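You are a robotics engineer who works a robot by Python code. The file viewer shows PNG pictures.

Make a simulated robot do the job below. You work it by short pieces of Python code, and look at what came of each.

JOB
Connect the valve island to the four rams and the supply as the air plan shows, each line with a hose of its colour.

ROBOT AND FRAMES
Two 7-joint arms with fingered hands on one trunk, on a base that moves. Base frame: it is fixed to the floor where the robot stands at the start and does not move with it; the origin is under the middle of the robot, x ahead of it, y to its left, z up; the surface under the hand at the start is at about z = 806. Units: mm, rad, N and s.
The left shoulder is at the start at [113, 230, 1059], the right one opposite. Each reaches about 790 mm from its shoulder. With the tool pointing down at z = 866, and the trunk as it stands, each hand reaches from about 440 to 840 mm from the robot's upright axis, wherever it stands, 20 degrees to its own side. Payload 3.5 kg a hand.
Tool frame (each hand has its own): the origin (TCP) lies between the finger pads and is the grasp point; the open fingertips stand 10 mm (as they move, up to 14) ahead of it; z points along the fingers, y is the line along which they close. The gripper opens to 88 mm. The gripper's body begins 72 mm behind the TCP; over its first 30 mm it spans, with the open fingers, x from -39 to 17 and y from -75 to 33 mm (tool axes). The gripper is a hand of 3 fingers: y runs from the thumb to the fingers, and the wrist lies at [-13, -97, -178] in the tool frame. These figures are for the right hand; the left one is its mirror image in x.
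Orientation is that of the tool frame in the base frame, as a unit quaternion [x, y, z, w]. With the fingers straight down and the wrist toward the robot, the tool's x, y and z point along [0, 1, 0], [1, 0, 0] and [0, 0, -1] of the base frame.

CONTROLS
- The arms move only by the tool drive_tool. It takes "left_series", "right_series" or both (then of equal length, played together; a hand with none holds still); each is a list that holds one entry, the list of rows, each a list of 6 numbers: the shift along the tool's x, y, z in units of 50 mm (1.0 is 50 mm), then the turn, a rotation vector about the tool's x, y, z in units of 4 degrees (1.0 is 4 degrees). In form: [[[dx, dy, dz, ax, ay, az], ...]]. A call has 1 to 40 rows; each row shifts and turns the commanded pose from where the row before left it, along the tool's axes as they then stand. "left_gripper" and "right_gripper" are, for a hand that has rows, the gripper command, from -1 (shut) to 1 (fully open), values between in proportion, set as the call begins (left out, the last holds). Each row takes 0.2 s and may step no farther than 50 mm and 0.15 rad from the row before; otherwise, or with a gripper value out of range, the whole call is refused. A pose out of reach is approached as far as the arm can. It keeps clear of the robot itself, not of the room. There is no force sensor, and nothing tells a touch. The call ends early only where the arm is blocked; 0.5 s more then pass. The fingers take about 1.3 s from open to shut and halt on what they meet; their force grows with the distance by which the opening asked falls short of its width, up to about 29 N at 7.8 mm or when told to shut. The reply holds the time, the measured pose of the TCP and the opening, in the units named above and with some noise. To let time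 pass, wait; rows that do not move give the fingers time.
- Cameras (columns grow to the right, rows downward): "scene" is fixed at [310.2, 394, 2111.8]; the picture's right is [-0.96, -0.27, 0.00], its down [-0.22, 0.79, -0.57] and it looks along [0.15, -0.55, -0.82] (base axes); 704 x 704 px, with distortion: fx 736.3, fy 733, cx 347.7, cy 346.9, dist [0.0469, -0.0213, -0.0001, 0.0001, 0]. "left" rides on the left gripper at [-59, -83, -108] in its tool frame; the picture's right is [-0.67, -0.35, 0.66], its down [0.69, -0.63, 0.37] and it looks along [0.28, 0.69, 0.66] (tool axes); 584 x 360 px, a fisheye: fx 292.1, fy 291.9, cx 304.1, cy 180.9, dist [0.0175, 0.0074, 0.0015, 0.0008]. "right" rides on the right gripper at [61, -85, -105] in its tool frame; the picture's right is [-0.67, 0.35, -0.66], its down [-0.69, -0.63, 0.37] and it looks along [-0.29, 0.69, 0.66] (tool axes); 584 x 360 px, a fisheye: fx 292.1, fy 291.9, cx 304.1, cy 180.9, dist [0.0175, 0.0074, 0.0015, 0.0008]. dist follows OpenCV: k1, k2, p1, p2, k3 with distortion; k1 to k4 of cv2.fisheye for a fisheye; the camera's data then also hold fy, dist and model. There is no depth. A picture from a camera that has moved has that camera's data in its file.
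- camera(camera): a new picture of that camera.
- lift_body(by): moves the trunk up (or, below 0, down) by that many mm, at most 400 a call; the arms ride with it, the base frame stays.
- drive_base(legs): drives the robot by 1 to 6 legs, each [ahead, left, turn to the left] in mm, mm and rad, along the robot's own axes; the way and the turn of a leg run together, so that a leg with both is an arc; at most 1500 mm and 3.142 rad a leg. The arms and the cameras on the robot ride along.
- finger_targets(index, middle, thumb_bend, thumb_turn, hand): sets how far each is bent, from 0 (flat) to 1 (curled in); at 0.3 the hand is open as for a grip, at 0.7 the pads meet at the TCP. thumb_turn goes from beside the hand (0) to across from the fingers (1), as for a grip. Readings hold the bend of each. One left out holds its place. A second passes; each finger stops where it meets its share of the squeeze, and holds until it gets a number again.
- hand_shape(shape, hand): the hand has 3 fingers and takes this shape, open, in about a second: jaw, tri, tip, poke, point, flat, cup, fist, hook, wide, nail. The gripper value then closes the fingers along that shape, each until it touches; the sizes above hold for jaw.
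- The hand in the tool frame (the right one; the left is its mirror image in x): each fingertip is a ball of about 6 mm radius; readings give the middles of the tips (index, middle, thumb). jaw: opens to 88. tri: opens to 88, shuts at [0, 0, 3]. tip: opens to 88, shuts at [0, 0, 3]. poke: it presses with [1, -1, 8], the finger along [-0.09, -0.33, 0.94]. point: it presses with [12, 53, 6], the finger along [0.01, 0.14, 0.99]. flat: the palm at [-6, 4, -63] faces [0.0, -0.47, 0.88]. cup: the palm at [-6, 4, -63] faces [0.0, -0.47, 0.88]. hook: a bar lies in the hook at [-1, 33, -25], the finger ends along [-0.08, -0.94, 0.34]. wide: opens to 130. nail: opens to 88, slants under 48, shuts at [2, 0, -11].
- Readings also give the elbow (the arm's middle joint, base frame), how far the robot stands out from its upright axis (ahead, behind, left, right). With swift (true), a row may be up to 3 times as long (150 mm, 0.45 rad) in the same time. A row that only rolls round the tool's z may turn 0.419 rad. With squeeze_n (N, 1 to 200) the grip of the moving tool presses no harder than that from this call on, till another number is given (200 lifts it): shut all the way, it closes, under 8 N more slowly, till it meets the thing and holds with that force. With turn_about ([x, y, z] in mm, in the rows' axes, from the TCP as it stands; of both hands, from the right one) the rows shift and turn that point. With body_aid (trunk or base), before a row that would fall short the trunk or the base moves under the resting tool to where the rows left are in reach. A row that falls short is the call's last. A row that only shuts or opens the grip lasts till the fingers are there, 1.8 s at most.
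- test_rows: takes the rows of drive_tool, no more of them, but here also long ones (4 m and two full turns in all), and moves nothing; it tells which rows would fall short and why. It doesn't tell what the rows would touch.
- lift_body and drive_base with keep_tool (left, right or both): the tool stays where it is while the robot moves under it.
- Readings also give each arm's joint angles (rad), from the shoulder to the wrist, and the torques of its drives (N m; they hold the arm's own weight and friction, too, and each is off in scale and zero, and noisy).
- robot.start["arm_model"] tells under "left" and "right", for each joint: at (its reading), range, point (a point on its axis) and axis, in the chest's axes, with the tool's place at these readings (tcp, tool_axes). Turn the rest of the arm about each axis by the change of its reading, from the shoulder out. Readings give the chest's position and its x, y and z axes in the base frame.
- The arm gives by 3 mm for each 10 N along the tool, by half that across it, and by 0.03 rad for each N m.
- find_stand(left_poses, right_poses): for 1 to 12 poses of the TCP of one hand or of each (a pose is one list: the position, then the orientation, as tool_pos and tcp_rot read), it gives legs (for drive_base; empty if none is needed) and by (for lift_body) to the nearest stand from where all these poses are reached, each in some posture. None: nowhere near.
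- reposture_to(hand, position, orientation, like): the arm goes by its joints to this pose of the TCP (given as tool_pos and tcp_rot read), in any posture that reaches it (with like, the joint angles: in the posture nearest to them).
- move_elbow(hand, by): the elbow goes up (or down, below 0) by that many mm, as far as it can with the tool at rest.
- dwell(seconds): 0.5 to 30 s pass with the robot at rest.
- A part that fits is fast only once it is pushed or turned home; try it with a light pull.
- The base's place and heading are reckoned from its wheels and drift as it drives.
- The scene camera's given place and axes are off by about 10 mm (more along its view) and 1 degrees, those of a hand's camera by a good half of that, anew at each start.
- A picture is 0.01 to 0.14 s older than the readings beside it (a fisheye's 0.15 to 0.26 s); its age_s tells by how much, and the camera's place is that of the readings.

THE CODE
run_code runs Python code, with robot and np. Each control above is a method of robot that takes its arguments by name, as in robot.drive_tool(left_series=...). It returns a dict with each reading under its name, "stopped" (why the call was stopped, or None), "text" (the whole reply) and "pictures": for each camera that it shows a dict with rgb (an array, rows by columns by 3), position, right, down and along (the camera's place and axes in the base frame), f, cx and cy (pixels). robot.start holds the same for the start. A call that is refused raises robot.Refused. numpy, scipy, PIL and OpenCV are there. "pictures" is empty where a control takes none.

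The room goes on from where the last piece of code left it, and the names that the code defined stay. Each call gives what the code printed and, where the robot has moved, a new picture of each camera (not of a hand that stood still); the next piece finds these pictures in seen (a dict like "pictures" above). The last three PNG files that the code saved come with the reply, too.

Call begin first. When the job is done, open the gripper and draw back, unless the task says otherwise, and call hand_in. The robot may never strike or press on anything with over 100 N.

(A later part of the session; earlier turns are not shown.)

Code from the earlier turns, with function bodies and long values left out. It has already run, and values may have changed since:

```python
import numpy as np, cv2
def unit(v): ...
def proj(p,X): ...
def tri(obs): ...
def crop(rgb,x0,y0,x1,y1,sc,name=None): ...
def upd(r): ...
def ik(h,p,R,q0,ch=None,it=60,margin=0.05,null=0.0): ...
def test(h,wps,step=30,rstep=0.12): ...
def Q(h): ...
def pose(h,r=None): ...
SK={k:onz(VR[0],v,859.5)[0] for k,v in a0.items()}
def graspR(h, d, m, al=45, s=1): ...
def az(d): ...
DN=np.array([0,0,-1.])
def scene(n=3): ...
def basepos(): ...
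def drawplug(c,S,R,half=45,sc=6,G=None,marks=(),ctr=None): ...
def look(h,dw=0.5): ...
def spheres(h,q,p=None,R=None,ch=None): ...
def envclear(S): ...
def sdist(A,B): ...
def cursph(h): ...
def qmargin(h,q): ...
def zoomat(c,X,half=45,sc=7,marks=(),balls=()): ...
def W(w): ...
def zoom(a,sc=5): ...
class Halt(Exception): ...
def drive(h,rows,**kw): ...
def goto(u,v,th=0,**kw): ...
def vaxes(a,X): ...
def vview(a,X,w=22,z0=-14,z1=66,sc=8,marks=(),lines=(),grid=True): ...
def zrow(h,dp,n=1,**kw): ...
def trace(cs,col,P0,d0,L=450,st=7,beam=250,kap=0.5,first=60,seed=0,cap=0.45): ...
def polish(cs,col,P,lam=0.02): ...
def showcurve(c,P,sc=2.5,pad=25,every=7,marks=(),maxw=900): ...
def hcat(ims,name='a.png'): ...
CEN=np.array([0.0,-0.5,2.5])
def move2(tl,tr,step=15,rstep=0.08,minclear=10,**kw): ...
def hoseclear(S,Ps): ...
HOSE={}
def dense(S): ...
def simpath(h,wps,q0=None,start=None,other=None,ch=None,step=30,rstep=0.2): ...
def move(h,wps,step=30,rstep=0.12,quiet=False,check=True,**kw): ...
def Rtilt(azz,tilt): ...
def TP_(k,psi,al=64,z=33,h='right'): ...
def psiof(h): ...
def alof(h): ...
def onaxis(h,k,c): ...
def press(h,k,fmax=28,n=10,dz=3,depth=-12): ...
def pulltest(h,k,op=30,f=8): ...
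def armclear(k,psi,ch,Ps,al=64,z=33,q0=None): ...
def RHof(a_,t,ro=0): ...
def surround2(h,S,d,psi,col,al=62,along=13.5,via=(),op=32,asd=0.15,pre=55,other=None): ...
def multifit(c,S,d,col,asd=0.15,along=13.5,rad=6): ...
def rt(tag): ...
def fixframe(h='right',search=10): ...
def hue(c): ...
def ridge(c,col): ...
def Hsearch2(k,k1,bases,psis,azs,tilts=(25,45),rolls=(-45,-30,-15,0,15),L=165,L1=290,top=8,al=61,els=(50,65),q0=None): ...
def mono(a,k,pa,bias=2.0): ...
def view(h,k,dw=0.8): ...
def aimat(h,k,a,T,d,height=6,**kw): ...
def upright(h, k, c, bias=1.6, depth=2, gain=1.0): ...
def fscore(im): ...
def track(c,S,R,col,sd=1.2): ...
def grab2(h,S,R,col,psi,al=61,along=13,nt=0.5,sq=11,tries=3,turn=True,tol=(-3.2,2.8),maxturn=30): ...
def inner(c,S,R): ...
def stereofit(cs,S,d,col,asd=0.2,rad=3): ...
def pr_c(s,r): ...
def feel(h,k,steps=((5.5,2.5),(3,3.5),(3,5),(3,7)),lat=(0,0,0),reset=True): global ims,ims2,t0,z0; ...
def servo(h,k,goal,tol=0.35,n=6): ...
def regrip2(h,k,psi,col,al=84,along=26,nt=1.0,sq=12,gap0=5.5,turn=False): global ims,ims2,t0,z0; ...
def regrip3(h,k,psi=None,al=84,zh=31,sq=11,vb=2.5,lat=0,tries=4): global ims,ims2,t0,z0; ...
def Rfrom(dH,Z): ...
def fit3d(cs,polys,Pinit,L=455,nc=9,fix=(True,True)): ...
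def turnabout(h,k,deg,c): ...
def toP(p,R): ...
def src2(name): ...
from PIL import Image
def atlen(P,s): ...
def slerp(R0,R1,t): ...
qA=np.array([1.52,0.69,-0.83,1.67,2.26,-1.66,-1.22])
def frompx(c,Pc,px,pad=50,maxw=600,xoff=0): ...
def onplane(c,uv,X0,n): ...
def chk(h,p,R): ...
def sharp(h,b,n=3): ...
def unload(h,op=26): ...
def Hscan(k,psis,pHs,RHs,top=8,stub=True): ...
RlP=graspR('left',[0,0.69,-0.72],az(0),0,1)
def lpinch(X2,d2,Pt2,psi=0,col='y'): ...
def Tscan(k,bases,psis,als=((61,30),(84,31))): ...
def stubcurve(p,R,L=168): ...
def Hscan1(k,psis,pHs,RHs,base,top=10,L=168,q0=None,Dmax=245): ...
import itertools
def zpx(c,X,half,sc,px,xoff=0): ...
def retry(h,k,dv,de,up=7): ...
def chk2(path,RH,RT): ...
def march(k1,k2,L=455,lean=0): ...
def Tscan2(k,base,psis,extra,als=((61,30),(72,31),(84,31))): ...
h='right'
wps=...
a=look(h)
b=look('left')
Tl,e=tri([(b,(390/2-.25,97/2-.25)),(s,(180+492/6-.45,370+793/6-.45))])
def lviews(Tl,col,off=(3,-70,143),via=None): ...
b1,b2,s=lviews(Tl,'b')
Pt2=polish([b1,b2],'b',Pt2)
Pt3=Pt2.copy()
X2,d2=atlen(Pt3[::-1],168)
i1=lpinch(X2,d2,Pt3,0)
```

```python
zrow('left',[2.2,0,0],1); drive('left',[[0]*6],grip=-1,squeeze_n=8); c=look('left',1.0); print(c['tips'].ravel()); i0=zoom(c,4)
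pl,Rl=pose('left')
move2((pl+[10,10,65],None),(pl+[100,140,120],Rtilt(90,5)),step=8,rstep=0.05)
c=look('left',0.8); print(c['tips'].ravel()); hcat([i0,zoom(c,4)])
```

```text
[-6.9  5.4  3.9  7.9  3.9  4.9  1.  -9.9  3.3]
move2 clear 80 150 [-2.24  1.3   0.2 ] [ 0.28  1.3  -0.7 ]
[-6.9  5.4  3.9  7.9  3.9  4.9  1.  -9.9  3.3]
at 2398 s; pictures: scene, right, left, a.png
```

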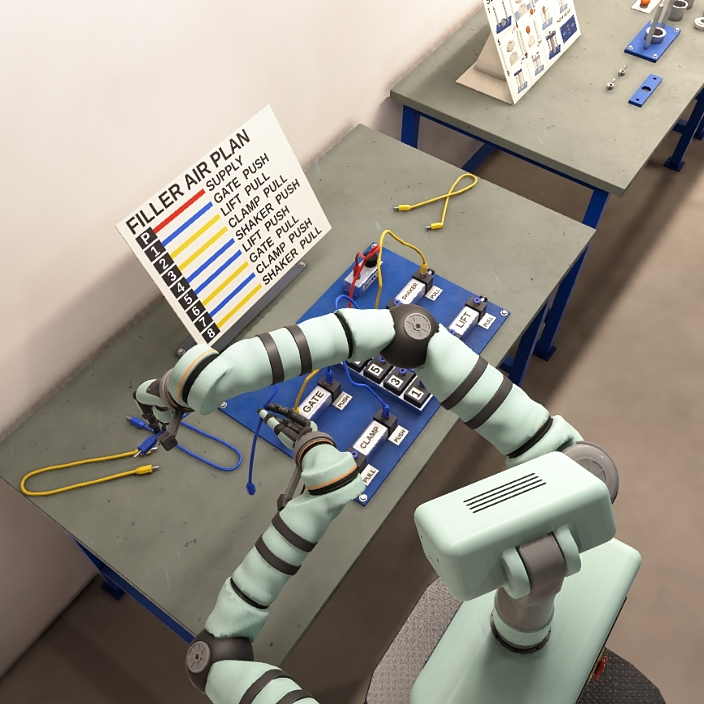

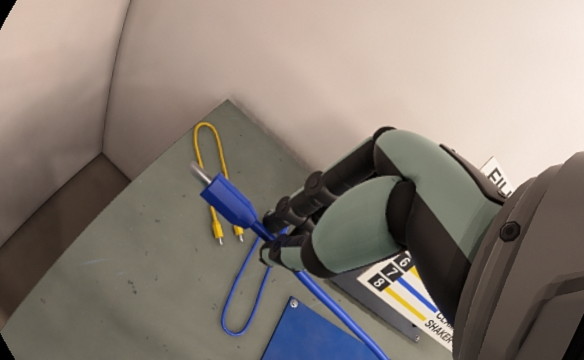

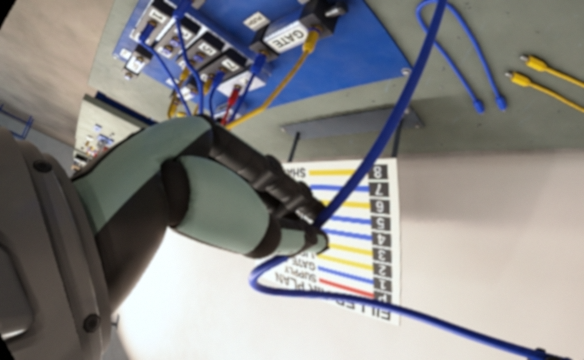

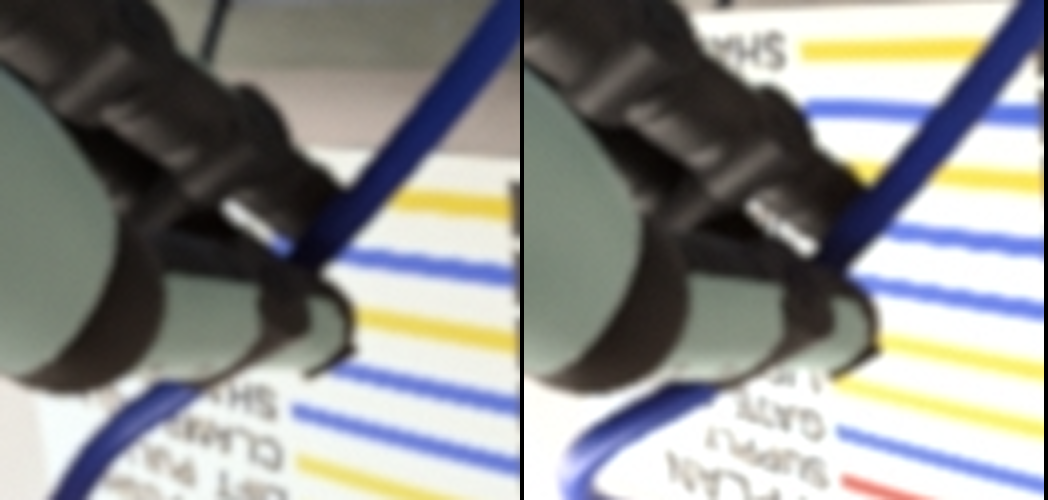

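```python
drive('right',[[0]*6]*2,grip=W(40),squeeze_n=200); upd(robot.dwell(seconds=3))
RT=graspR('right',DN,az(0),61,1); p,R=pose('right')
move('right',[(p+[0,0,110],R),(np.array([690,330,1290.]),slerp(R,RT,0.4)),(np.array([640,120,1230.]),RT)],step=25)
c=look('left',0.5); print(c['tips'].ravel())
for bs in [(80,-60),(80,-130)]:
    print(bs); o=Hscan1('Ss',(-50,-30),list(itertools.product((600,640,700),(-100,-60,-160),(1090,1115))),list(itertools.product((120,150,180),(15,35),(0,20))),bs,top=6,Dmax=255)
o=Hsearch2('4','Ss',[(60,0),(60,-60),(60,-130)],(-60,-40),(180,160,140,120,100),tilts=(15,35),rolls=(-20,0,20),els=(50,62),L=160,L1=287,q0=qA,top=12)
```

```text
right at [ 639.61  119.33 1229.7 ] err [-0.39 -0.67 -0.3 ] rot 0.3 w 39.1 margin 0.25
[ -7.5   5.2   3.5   6.    4.4   5.6  -0.6 -10.    3.9]
(80, -60)
7.08 -30 [ 600.  -60. 1115.] (150, 35, 20) m 0.48 other 61 82 hose 59 stubT 81 stubenv 46 env 184 D 246 [510. 276.]
7.08 -30 [ 600.  -60. 1115.] (150, 15, 20) m 0.31 other 62 82 hose 72 stubT 83 stubenv 45 env 180 D 246 [450. 326.]
7.08 -30 [ 600.  -60. 1090.] (120, 35, 0) m 0.32 other 52 81 hose 53 stubT 73 stubenv 26 env 199 D 224 [477. 259.]
7.08 -30 [ 640.  -60. 1115.] (150, 15, 20) m 0.35 other 78 81 hose 59 stubT 91 stubenv 33 env 140 D 239 [462. 295.]
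7.08 -30 [ 640.  -60. 1115.] (180, 15, 20) m 0.74 other 82 79 hose 55 stubT 55 stubenv 58 env 219 D 239 [472. 261.]
7.08 -30 [ 640.  -60. 1115.] (180, 35, 20) m 0.85 other 78 78 hose 55 stubT 50 stubenv 40 env 215 D 239 [516. 203.]
(80, -130)
7.08 -30 [ 600.  -60. 1115.] (150, 35, 20) m 0.33 other 61 82 hose 59 stubT 81 stubenv 46 env 187 D 246 [510. 276.]
7.08 -30 [ 640.  -60. 1115.] (180, 15, 20) m 0.62 other 82 79 hose 55 stubT 55 stubenv 58 env 219 D 239 [472. 261.]
7.08 -30 [ 640.  -60. 1115.] (180, 35, 20) m 0.82 other 78 78 hose 55 stubT 50 stubenv 40 env 215 D 239 [516. 203.]
7.08 -30 [ 600.  -60. 1115.] (150, 35, 0) m 0.60 other 56 77 hose 78 stubT 81 stubenv 46 env 241 D 246 [465. 221.]
7.08 -30 [ 600.  -60. 1115.] (180, 15, 20) m 0.62 other 62 77 hose 76 stubT 61 stubenv 69 env 227 D 246 [451. 284.]
7.08 -30 [ 600.  -60. 1115.] (180, 35, 20) m 0.63 other 61 77 hose 76 stubT 58 stubenv 52 env 229 D 246 [501. 232.]
6.35 (60, 0) -60 [ 626.  -29. 1046.] az 180 el 62 tilt 15 roll 0 D 193 other 64 mL 0.92 mR 0.64 hoseL 25 hoseR 14 limb 93
6.35 (60, 0) -60 [ 626.  -29. 1046.] az 180 el 62 tilt 15 roll 20 D 193 other 76 mL 0.85 mR 0.64 hoseL 30 hoseR 14 limb 93
6.35 (60, 0) -60 [ 626.  -29. 1046.] az 180 el 62 tilt 35 roll 20 D 193 other 58 mL 0.90 mR 0.64 hoseL 31 hoseR 14 limb 93
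6.35 (60, 0) -60 [ 622.  -53. 1046.] az 160 el 62 tilt 15 roll -20 D 182 other 72 mL 0.78 mR 0.64 hoseL 28 hoseR 14 limb 96
6.35 (60, 0) -60 [ 622.  -53. 1046.] az 160 el 62 tilt 15 roll 0 D 182 other 88 mL 0.73 mR 0.64 hoseL 31 hoseR 14 limb 96
6.35 (60, 0) -60 [ 622.  -53. 1046.] az 160 el 62 tilt 15 roll 20 D 182 other 85 mL 0.61 mR 0.64 hoseL 21 hoseR 14 limb 96
6.35 (60, 0) -60 [ 622.  -53. 1046.] az 160 el 62 tilt 35 roll 0 D 182 other 57 mL 0.95 mR 0.64 hoseL 30 hoseR 14 limb 96
6.35 (60, 0) -60 [ 610.  -74. 1046.] az 140 el 62 tilt 15 roll -20 D 177 other 74 mL 0.70 mR 0.64 hoseL 29 hoseR 14 limb 94
6.35 (60, 0) -60 [ 610.  -74. 1046.] az 140 el 62 tilt 15 roll 0 D 177 other 84 mL 0.58 mR 0.64 hoseL 25 hoseR 14 limb 94
6.35 (60, 0) -60 [ 610.  -74. 1046.] az 140 el 62 tilt 15 roll 20 D 177 other 70 mL 0.31 mR 0.64 hoseL 22 hoseR 14 limb 94
6.35 (60, 0) -60 [ 610.  -74. 1046.] az 140 el 62 tilt 35 roll -20 D 177 other 48 mL 0.89 mR 0.64 hoseL 31 hoseR 14 limb 94
6.35 (60, 0) -60 [ 610.  -74. 1046.] az 140 el 62 tilt 35 roll 0 D 177 other 69 mL 0.79 mR 0.64 hoseL 24 hoseR 14 limb 94
at 2409 s; pictures: scene, right
```

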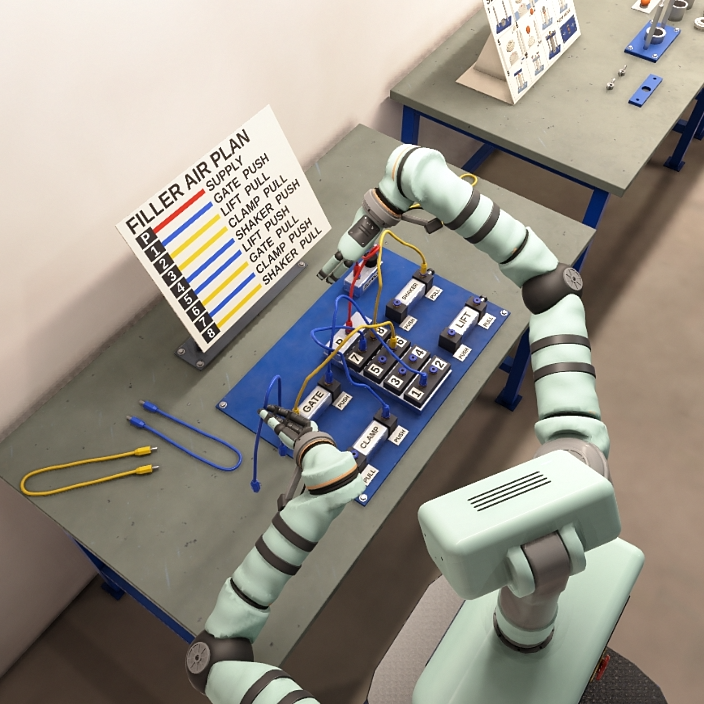

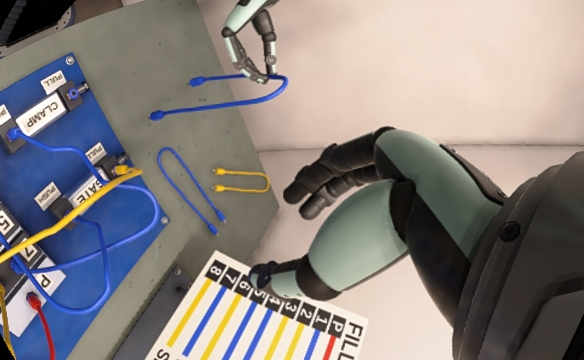

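```python
p,R=pose('left'); RH=RHof(155,35,10)
wps=[(p+[0,30,70],R),(np.array([620,450,1210.]),RH)]
print(simpath('left',wps),test('left',wps)[:40]); move('left',wps,step=12,rstep=0.06)
upd(robot.dwell(seconds=2)); a=look('right'); b=look('left'); s=scene(1)
Image.fromarray(cv2.resize(a['rgb'],None,fx=2,fy=2,interpolation=cv2.INTER_CUBIC)).save('a.png')
Image.fromarray(cv2.resize(b['rgb'],None,fx=2,fy=2,interpolation=cv2.INTER_CUBIC)).save('b.png')
```

```text
{'err': 0.0, 'margin': 0.55, 'env': 215.73, 'other': 195.78, 'hose': 175.89, 'q': array([ 1.48,  0.58, -0.42,  1.44,  2.26, -1.74, -0.62])} every row is in reach
left fingertips at
left at [ 619.51  449.59 1210.3 ] err [-0.49 -0.41  0.3 ] rot 0.2 w 0.1 margin 0.67
at 2418 s; pictures: scene, left, a.png, b.png
```

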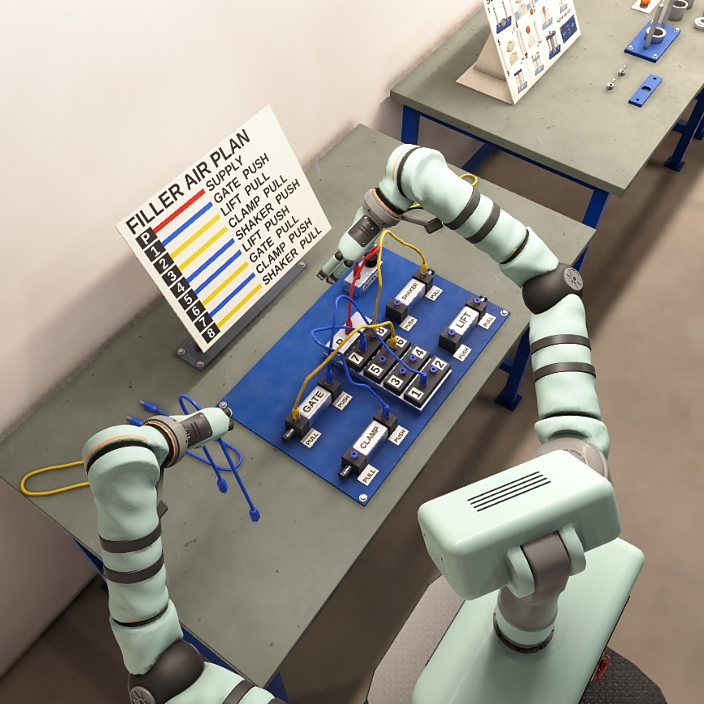

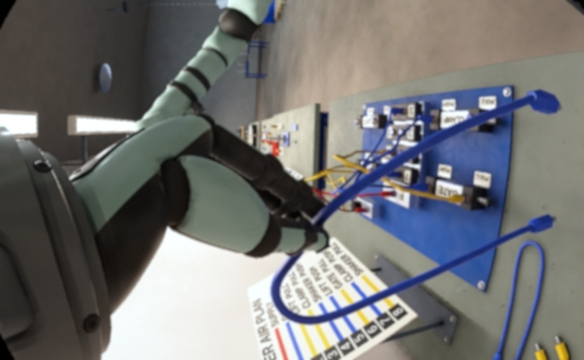

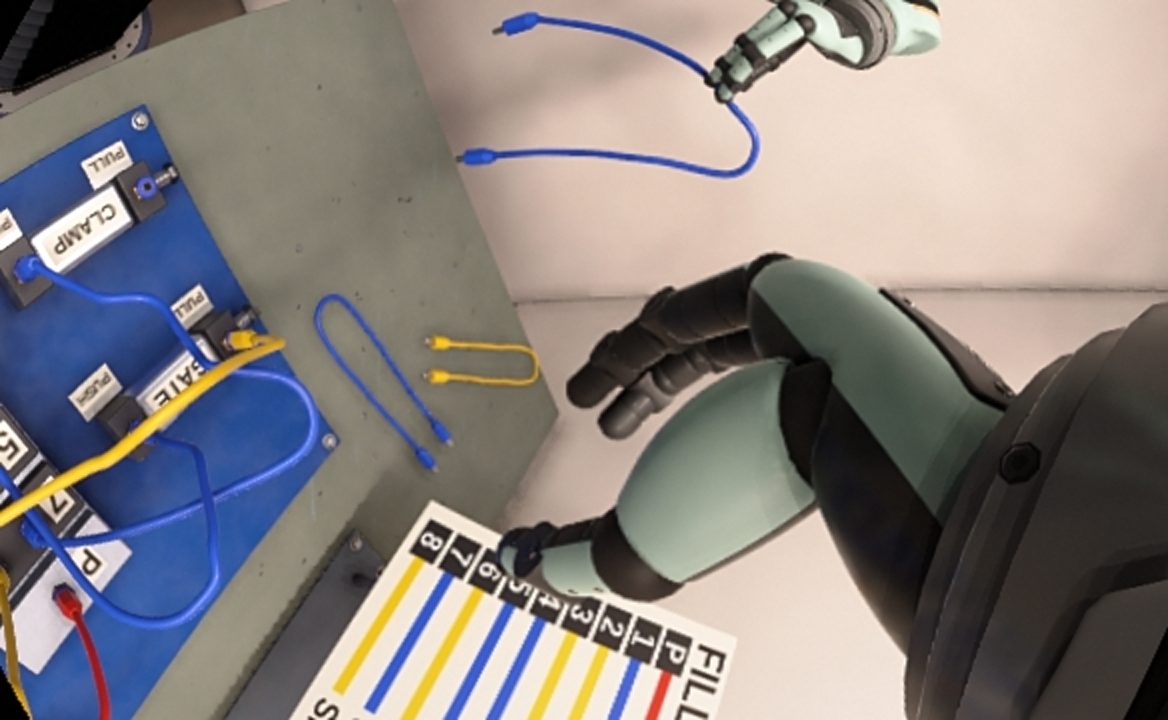

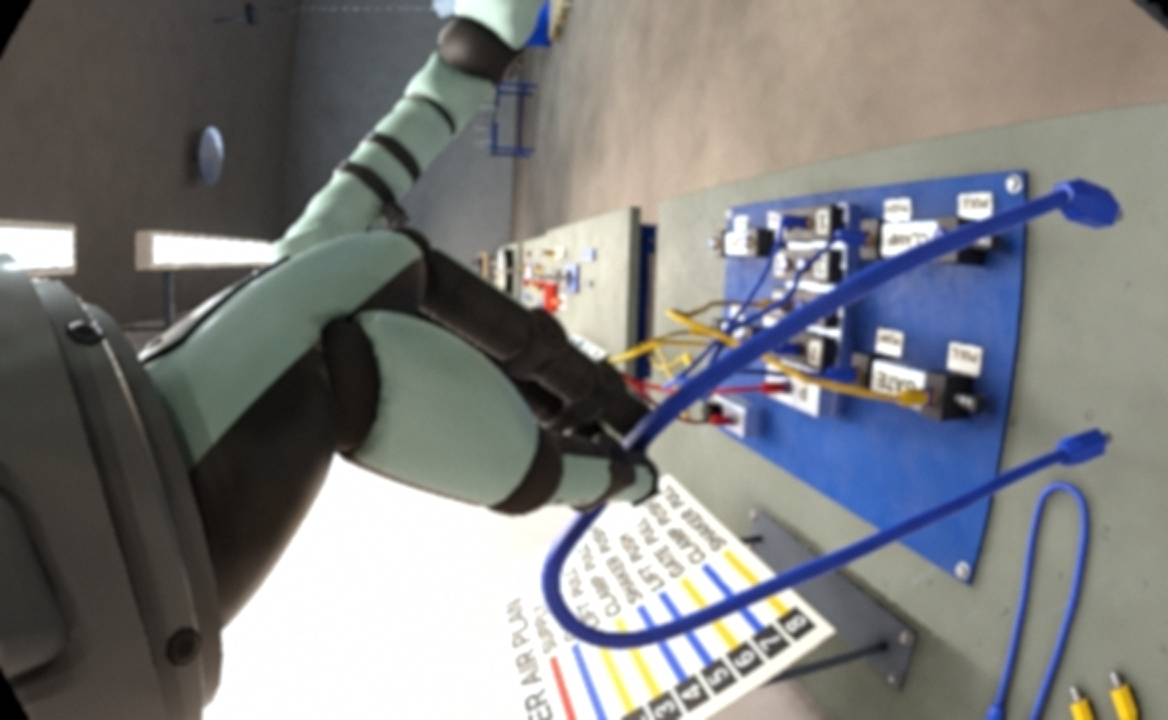

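```python
pl,Rl=pose('left')
T_,e=tri([(a,(496/2-.25,154/2-.25)),(b,(1060/2-.25,456/2-.25))]); Sx,e2=tri([(a,(466/2-.25,158/2-.25)),(b,(1100/2-.25,441/2-.25))]); Ts,e3=tri([(a,(539/2-.25,18/2-.25)),(b,(1064/2-.25,197/2-.25))])
offL=T_-pl; offS=Ts-pl; dL=unit(Sx-T_); print(offL,dL,offS,e,e2,e3)
goto(-30,450); goto(-30,-200); print(pose('left')[0]); goto(70,-200)
print(basepos(),pose('left')[0],pose('right')[0]); print(look('left')['tips'].ravel())
```

```text
[  21.49    2.02 -208.82] [-0.1   0.06 -0.99] [ -80.6    30.19 -142.21] [ 0.26  0.4   0.09 -0.22] [-0.19 -0.31 -0.07  0.18] [ 0.02  0.1   0.   -0.04]
base (array([-29.56, 448.17]), np.float64(-0.19877692523292534)) None
base (array([ -20.36, -196.31]), np.float64(0.20229353135865127)) None
[ 504.56 -195.64 1209.8 ]
base (array([  66.39, -200.77]), np.float64(-0.19877692523292534)) None
(array([  66.39, -200.77]), np.float64(-0.19877692523292534)) [ 594.41 -203.33 1210.  ] [ 613.68 -533.36 1228.6 ]
[-7.5  5.2  3.5  6.   4.4  5.6 -0.4 -9.   4.4]
at 2428 s; pictures: scene, right, left
```

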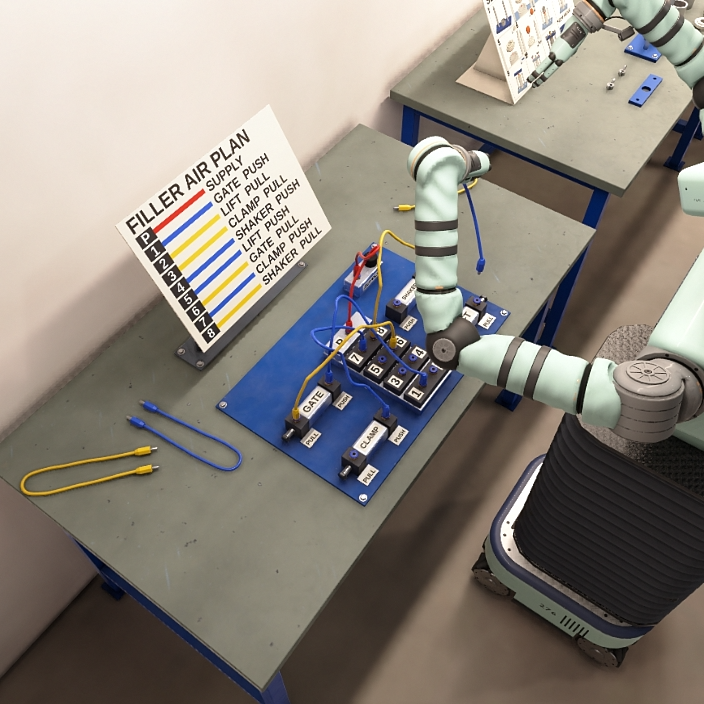

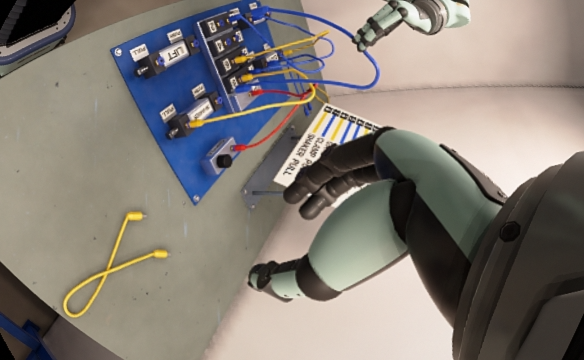

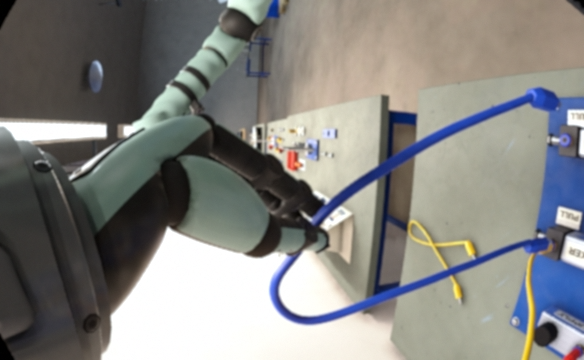

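```python
move('right',[(np.array([570,-400,1060.]),graspR('right',DN,az(0),61,1))],step=25)
fixframe()
move('right',[(np.array([545,-400,1010.]),graspR('right',DN,az(-25),61,1))],step=25)
w=[(np.array([600,-335,1205.]),RH)]; print(simpath('left',w)); move('left',w,step=10)
upd(robot.dwell(seconds=3)); a=look('right'); b=look('left'); pl=pose('left')[0]; T_=pl+offL; S=T_+30*dL
hcat([zoomat(a,S,60,5,marks=[T_,S]),zoomat(b,T_,40,7,marks=[T_,S])]); print(proj(a,S),proj(b,T_))
```

```text
right at [ 570.83 -398.02 1059.3 ] err [ 0.83  1.98 -0.7 ] rot 0.3 w 39.1 margin 0.52
right refine [('Ls', 0.81), ('Ll', 0.86)] [-4.97  2.04 -0.9 ] 0.15
frame moved by [-4.97  2.04  0.  ]
right at [ 545.52 -400.95 1010.4 ] err [ 0.52 -0.95  0.4 ] rot 0.4 w 39.1 margin 0.27
{'err': 0.0, 'margin': 0.59, 'env': 228.3, 'other': 101.04, 'hose': 131.59, 'q': array([ 1.62,  0.19, -0.37,  1.13,  1.93, -1.7 , -0.66])}
left at [ 599.17 -336.74 1204.5 ] err [-0.83 -1.74 -0.5 ] rot 0.1 w 0.1 margin 0.61
[[296.54 178.79]] [[530.14 227.09]]
at 2441 s; pictures: scene, right, left, a.png
```

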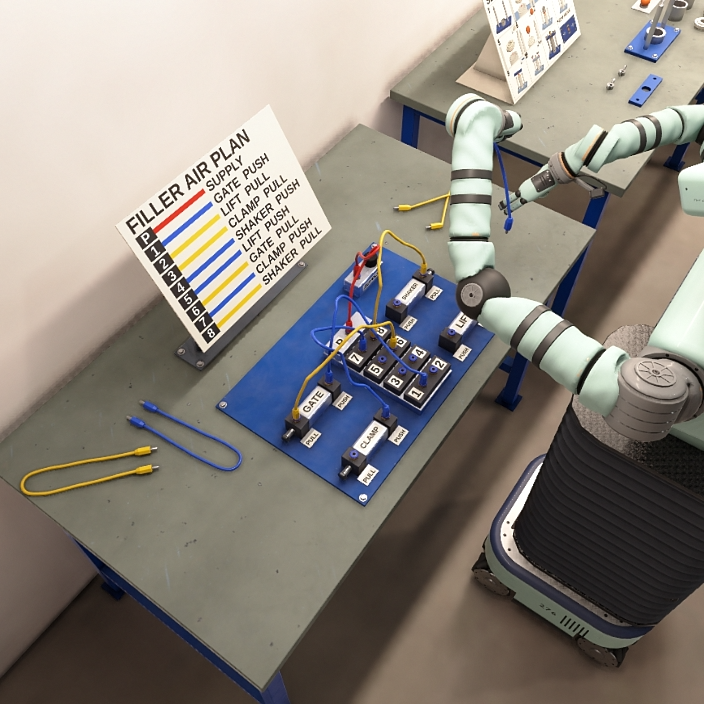

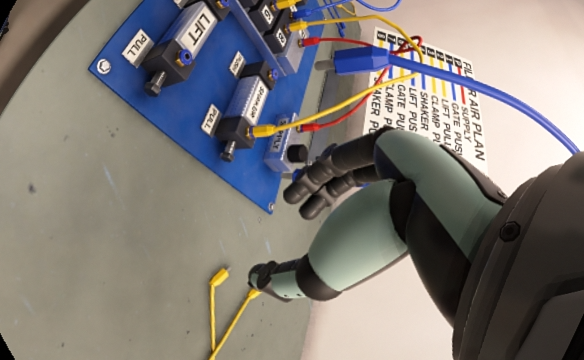

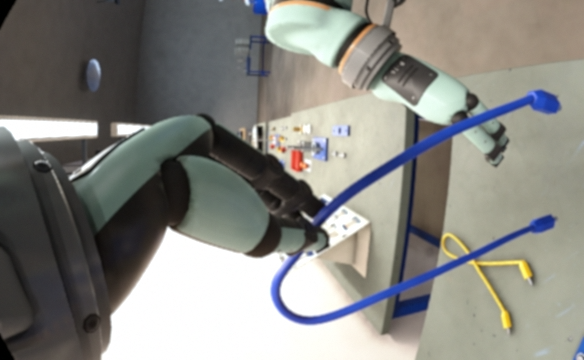

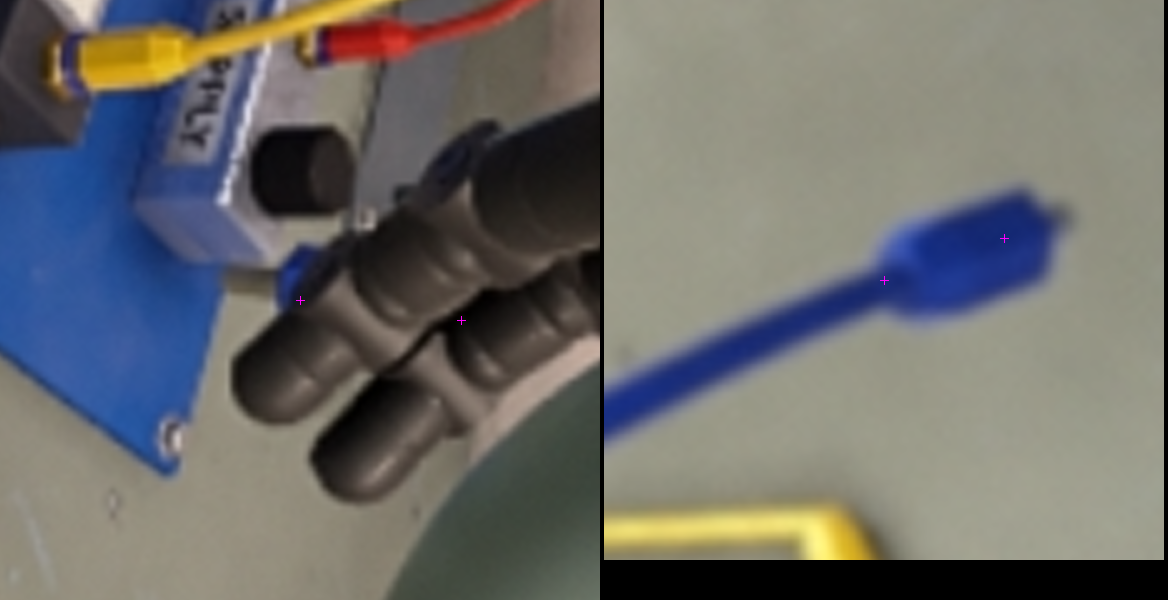

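```python
def stubof(pl,Rl,off):
    t=np.linspace(0,1,10)[:,None]; Ts=pl+off; C=pl-Rl[:,0]*75
    return np.r_[(1-t)**2*pl+2*t*(1-t)*C+t**2*Ts,[Ts+[0,0,-20],Ts+[0,0,-45]]]
def takescan(S,d,psis,stub=None):
    SL=cursph('left')
    for psi in psis:
        Rb=graspR('right',d,az(psi),61,1); pb=S-13.5*d-Rb@CEN; q,e,er=ik('right',pb,Rb,Q('right'),it=60,null=0.2); S_=spheres('right',q,pb,Rb)
        print(psi,'e %.1f m %.2f other %.0f stub %.0f hoses %.0f env %.0f'%(e,qmargin('right',q),sdist(S_,SL),hoseclear(dense(S_),[stub]) if stub is not None else 999,hoseclear(dense(S_),list(HOSE.values())),envclear(S_).min()))
pl,Rl=pose('left'); stub=stubof(pl,Rl,offS); d=unit(dL+DN); takescan(S,d,(-60,-45,-30,-15,0,15,30),stub)
```

```text
-60 e 0.0 m 0.63 other 38 stub -41 hoses 66 env 116
-45 e 0.0 m 0.60 other 33 stub -18 hoses 63 env 116
-30 e 0.0 m 0.61 other 33 stub 5 hoses 64 env 115
-15 e 0.0 m 0.67 other 35 stub 25 hoses 67 env 116
0 e 0.0 m 0.77 other 40 stub 42 hoses 73 env 117
15 e 0.0 m 0.78 other 48 stub 50 hoses 81 env 119
30 e 0.0 m 0.58 other 57 stub 48 hoses 87 env 121
at 2441 s; pictures: none, as the robot has not moved
```

```python
h='right'; psi=5; Rb=graspR(h,d,az(psi),61,1); HOSE['tmp']=stub
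try: r=surround2(h,S,d,psi,'b',al=61,via=[(np.array([560,-385,995.]),Rb)],pre=42)
finally: del HOSE['tmp']
a=look(h,1.0); b=look('left',0.5)
S1,R1=stereofit([a],r[0],unit(r[1][:,2]+d),'b',asd=0.1,rad=2)
hcat([drawplug(a,S1,R1,half=50,sc=5),drawplug(b,S1,R1,half=40,sc=6)])
```

```text
plug [ 616.46 -333.96  966.55] [-0.06  0.11 -0.99] n,y,along [ 0.49 -1.71 -1.74] d tool [0.49 0.07 0.87] rms 0.20 [100] roll 17 [80, 30, 37, 82, 82]
fit [ 617.93 -332.52  964.69] [-0.1   0.06 -0.99] rms 0.23 [99] roll 22 [(93, 0.0, 22), (81, -5.4, 14), (77, -8.8, 7), (71, 3.4, 41)]
at 2447 s; pictures: scene, right, a.png
```

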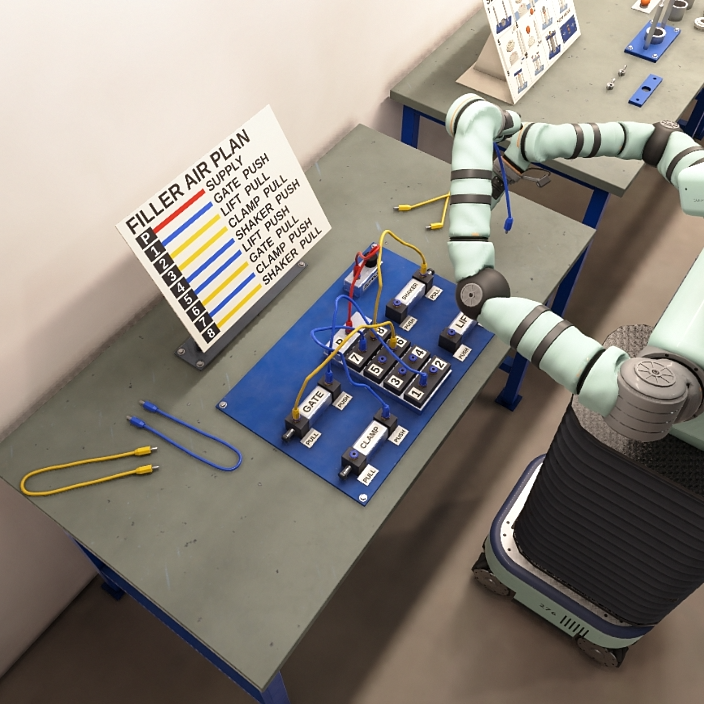

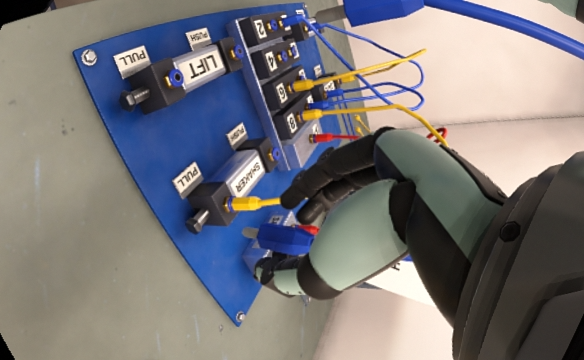

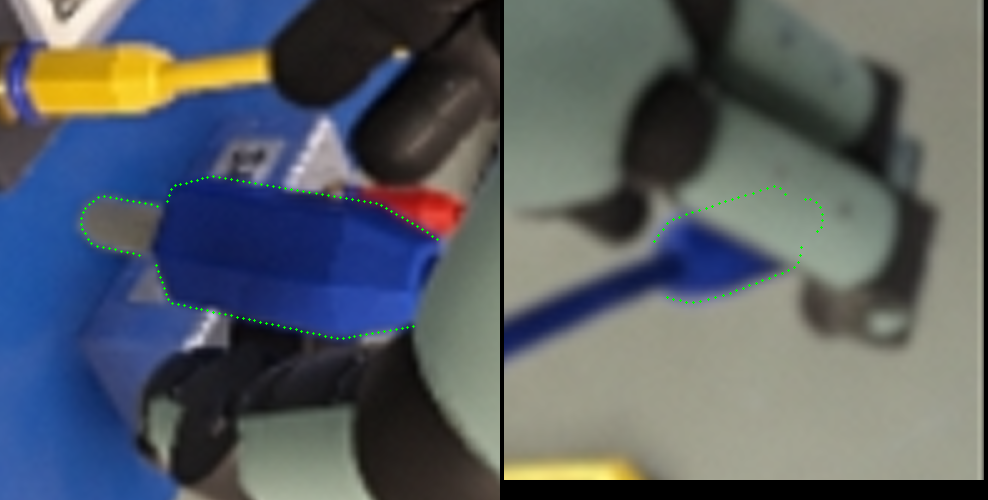

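```python
try: c=grab2(h,S1,R1,'b',psi-7,nt=0.9,tol=(-1.5,2.5),tries=4,rmax=0.32)
except Halt as e: print('halt',e)
print(psiof(h))
```

```text
n,y,along [-0.32  0.49  0.03] rms 0.28 [128] d [ 0.5  -0.01  0.87] roll 28
 n,y,along [1.04 0.06 0.33] rms 0.26 [129] d [ 0.51 -0.02  0.86] roll 28
closed [  7.7   7.6   4.9  -6.8   8.5   3.2  -1.4 -12.4   2.4] diff -0.9
firm [  7.5   6.8   4.   -7.9   7.5   3.2   0.  -12.    3.3]
-1.8647099078495586
at 2455 s; pictures: scene, right, a.png
```

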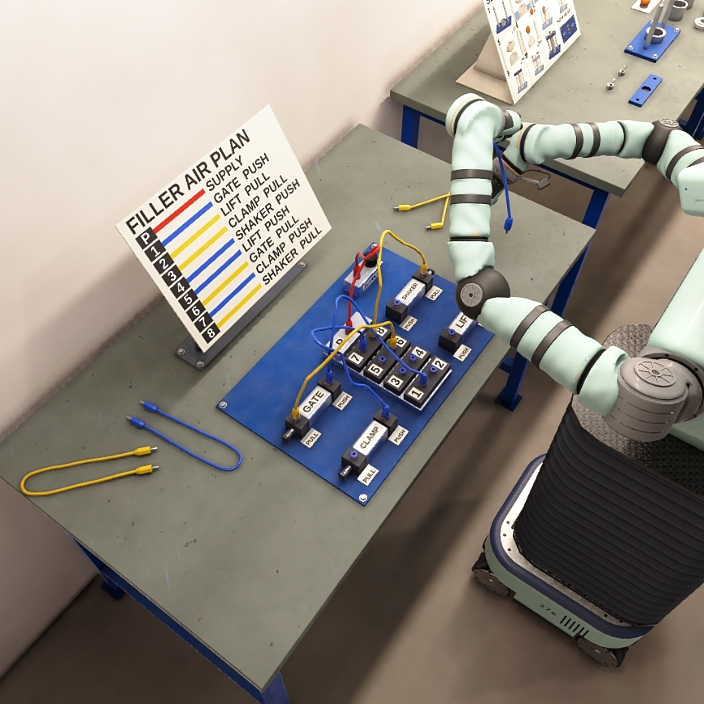

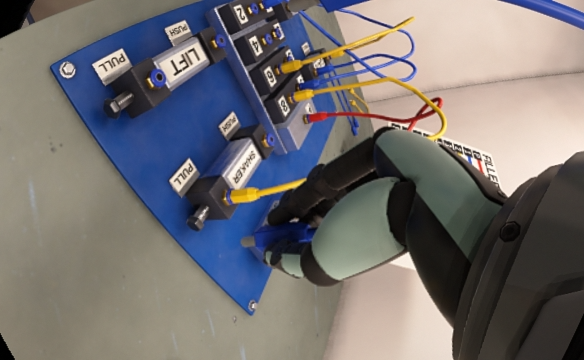

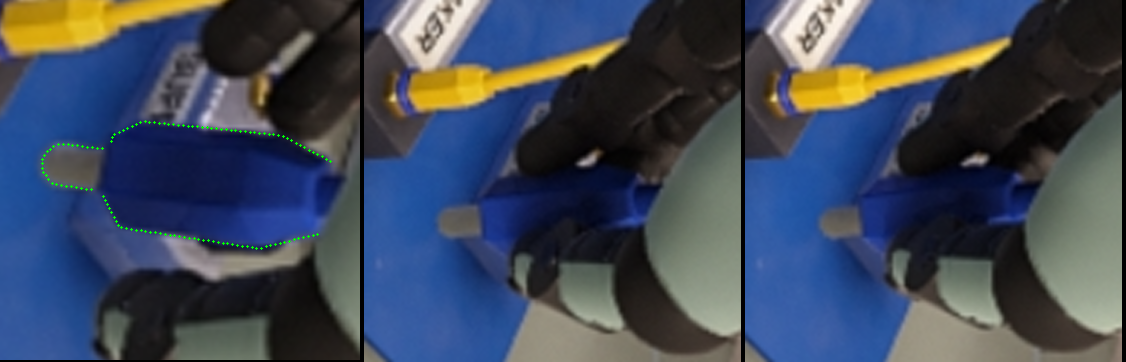

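```python
k='Ss'; psiT=-38; pT,RT=TP_(k,psiT,61,38)
def chk3(path):
    ql,qr=Q('left'),Q('right')
    for pl,RH,pr,RT in path:
        pl=np.array(pl,float); pr=np.array(pr,float); ql,e1,_=ik('left',pl,RH,ql,it=50,null=0.2); qr,e2,_=ik('right',pr,RT,qr,it=50,null=0.2); A=spheres('left',ql,pl,RH); B=spheres('right',qr,pr,RT)
        f=lambda S_:min([(round(hoseclear(dense(S_),[v])),kk) for kk,v in HOSE.items()])
        print(pl,pr.round(0),'e %.0f %.0f m %.2f %.2f other %.0f'%(e1,e2,qmargin('left',ql),qmargin('right',qr),sdist(A,B)),f(A),f(B),'D %.0f'%np.linalg.norm(pl-pr-[0,0,15]),'stub %.0f'%hoseclear(dense(B),[stubof(pl,RH,offS)]))
RTp=lambda ps:graspR('right',DN,az(ps),61,1)
path=[((580,-215,1180),RH,(590,-250,965),RTp(-10)),((585,-110,1135),RH,(600,-165,928),RTp(-28)),((603,-75,1103),RH,pT,RT)]
chk3(path)
```

```text
[ 580. -215. 1180.] [ 590. -250.  965.] e 0 0 m 0.71 0.60 other 63 (120, '6') (57, '8') D 203 stub 57
[ 585. -110. 1135.] [ 600. -165.  928.] e 0 0 m 0.54 0.79 other 58 (81, '8') (78, '8') D 200 stub 58
[ 603.  -75. 1103.] [ 664. -134.  900.] e 0 0 m 0.51 0.69 other 28 (59, '8') (37, '8') D 206 stub 46
at 2455 s; pictures: none, as the robot has not moved
```

```python
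RH=RHof(152,35,18); psiT=-34; pT,RT=TP_(k,psiT,61,38)
path=[((580,-215,1180),RH,(590,-250,965),RTp(-10)),((585,-105,1135),RH,(600,-165,928),RTp(-28)),((602,-60,1106),RH,pT,RT)]
chk3(path)
for pl,RH_,pr,RT_ in path: move2((pl,RH_),(pr,RT_),step=9,rstep=0.05)
a=view('right',k); b=view('left',k); print(a['tips'].ravel(),b['position']-SK[k])
hcat([vview(a,SK[k],z1=60,z0=-10,w=18,sc=10),vview(sharp('left',b,1),SK[k],z1=60,z0=-10,w=18,sc=10)]); print(vaxes(a,SK[k]),vaxes(b,SK[k]))
```

```text
[ 580. -215. 1180.] [ 590. -250.  965.] e 0 0 m 0.58 0.60 other 67 (104, '6') (57, '8') D 203 stub 57
[ 585. -105. 1135.] [ 600. -165.  928.] e 0 0 m 0.37 0.79 other 67 (79, '8') (78, '8') D 202 stub 64
[ 602.  -60. 1106.] [ 664. -134.  900.] e 0 0 m 0.29 0.71 other 48 (56, '6') (35, '8') D 214 stub 69
move2 clear 43 117 [-0.54  0.63 -0.2 ] [-0.36  1.23  0.7 ]
move2 clear 66 81 [ 1.04 -0.41 -0.6 ] [ 0.04 -0.7  -1.7 ]
move2 clear 48 47 [-1.37  0.73 -0.1 ] [-0.76  1.78 -0.89]
[  7.6   6.8   5.   -7.2   6.8   2.6  -1.3 -11.2   2.9] [-87.39 223.84 274.19]
(array([ 0.08, -1.  ,  0.  ]), array([1.  , 0.08, 0.  ])) (array([-0.93, -0.36, -0.  ]), array([ 0.36, -0.93,  0.  ]))
at 2468 s; pictures: scene, right, left, a.png
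```

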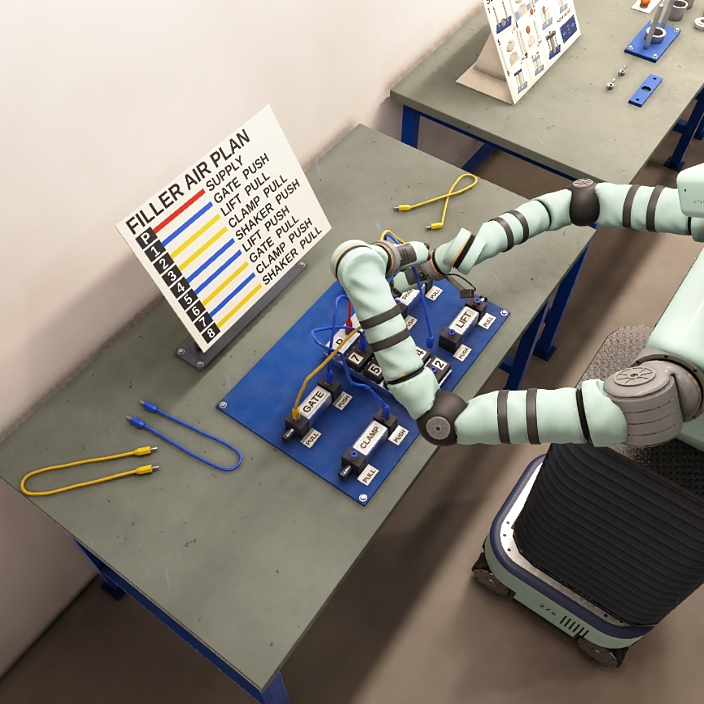

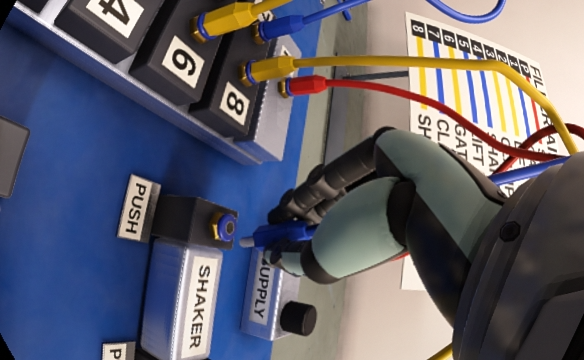

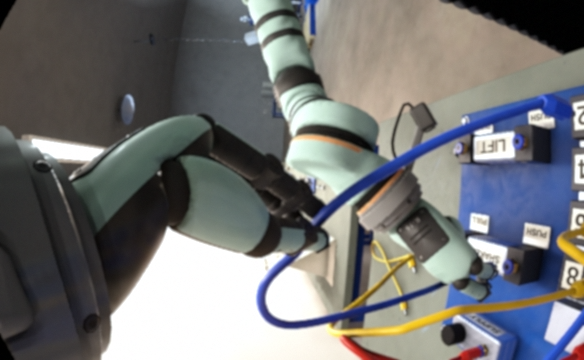

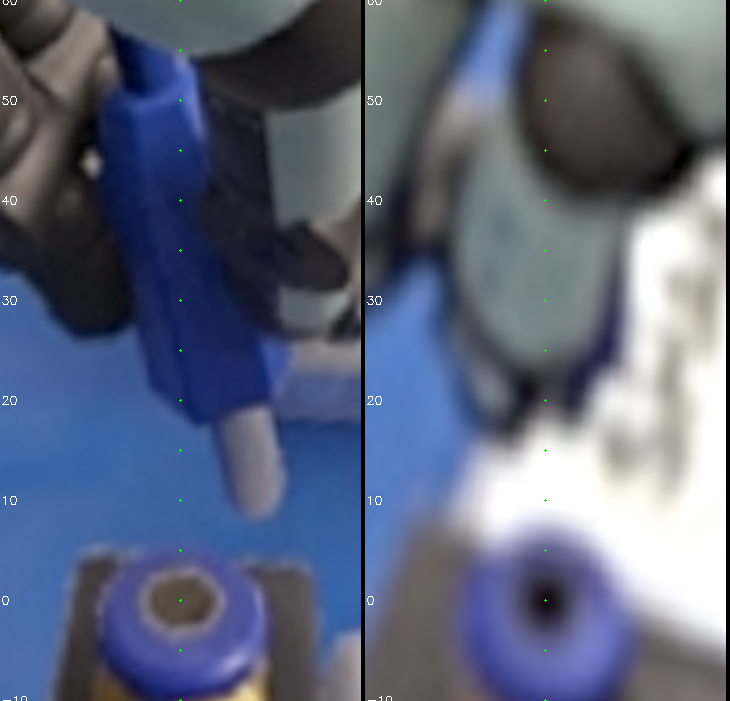

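```python
T,d=mono(a,k,(7.8,11.2,-2.8,52.3),bias=0)
try: aimat(h,k,a,T,d,6.5)
except Halt as e: print(e)
def both(k):
    global a,b
    a=view('right',k); b=view('left',k); print(a['tips'].ravel(),'clear %.0f'%sdist(cursph('left'),cursph('right')),vaxes(a,SK[k]),vaxes(b,SK[k]))
    hcat([vview(a,SK[k],z1=56,z0=-10,w=14,sc=11),vview(sharp('left',b,2),SK[k],z1=56,z0=-10,w=14,sc=11)])
both(k)
```

```text
mono tip [-0.79 -8.54  9.45] d [-0.05 -0.26 -0.96] centre off plane 0.8
[  7.    6.9   5.3  -7.2   6.8   2.6  -1.3 -11.2   2.9] clear 93 (array([ 0.2 , -0.98,  0.  ]), array([0.98, 0.2 , 0.  ])) (array([-0.93, -0.36, -0.  ]), array([ 0.36, -0.93,  0.  ]))
at 2472 s; pictures: scene, right, a.png
```

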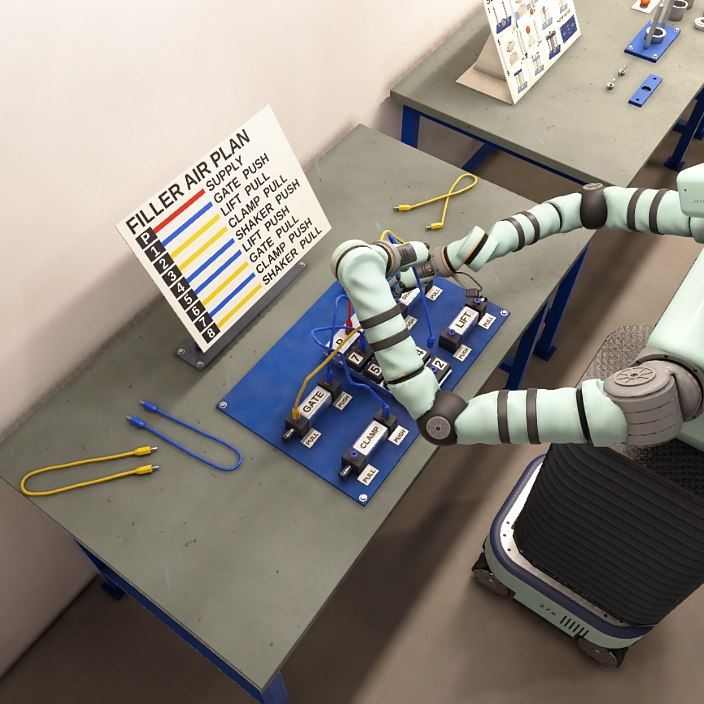

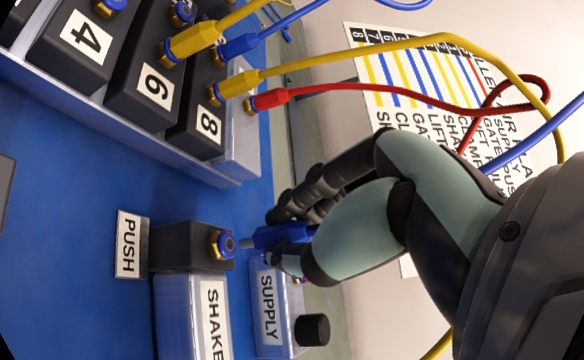

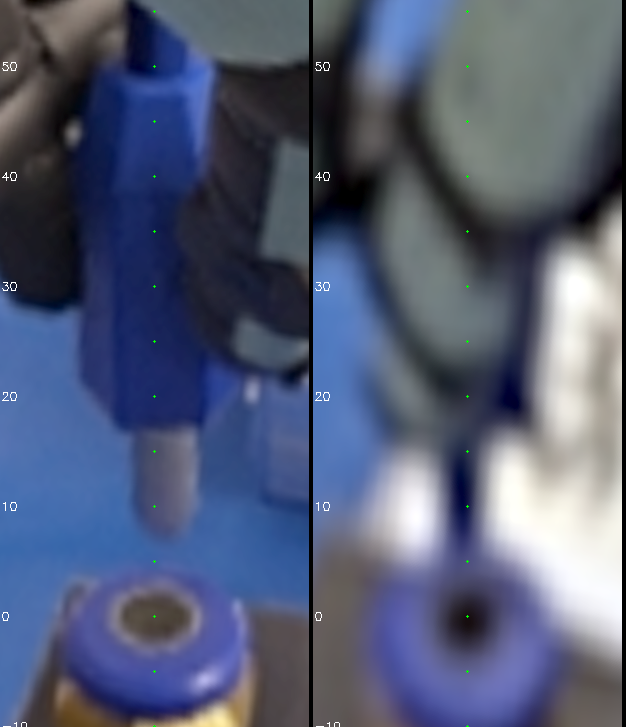

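```python
def xyoff(a,b,k,xa,xb):
    A=np.array([vaxes(a,SK[k])[0][:2],vaxes(b,SK[k])[0][:2]]); return np.r_[np.linalg.solve(A,[xa,xb]),0]
o=xyoff(a,b,k,1.0,-0.4); print(o); c=servo(h,k,a['fp']-o-[0,0,1]); c,F=feel(h,k,steps=((5.5,2.5),(3,3.5),(3,5),(3,6),(2,7)))
```

```text
[ 0.77 -0.86  0.  ]
servo 2 [ 0.28 -0.14 -0.06]
dp [ 1.12 -0.44 -5.3 ] F [ 0.4  0.  -0.2] [  6.    7.3 -11.7]
dp [ 1.84  0.79 -9.3 ] F [ 0.6  0.  -0. ] [  6.    6.2 -12. ]
dp [  1.09   1.36 -10.5 ] F [-0.5 -0.8  2.5] [  6.    6.2 -12.2]
dp [  1.08   0.83 -11.5 ] F [-0.  -1.5  6.5] [  6.    5.5 -12.2]
at 2482 s; pictures: scene, right, a.png
```

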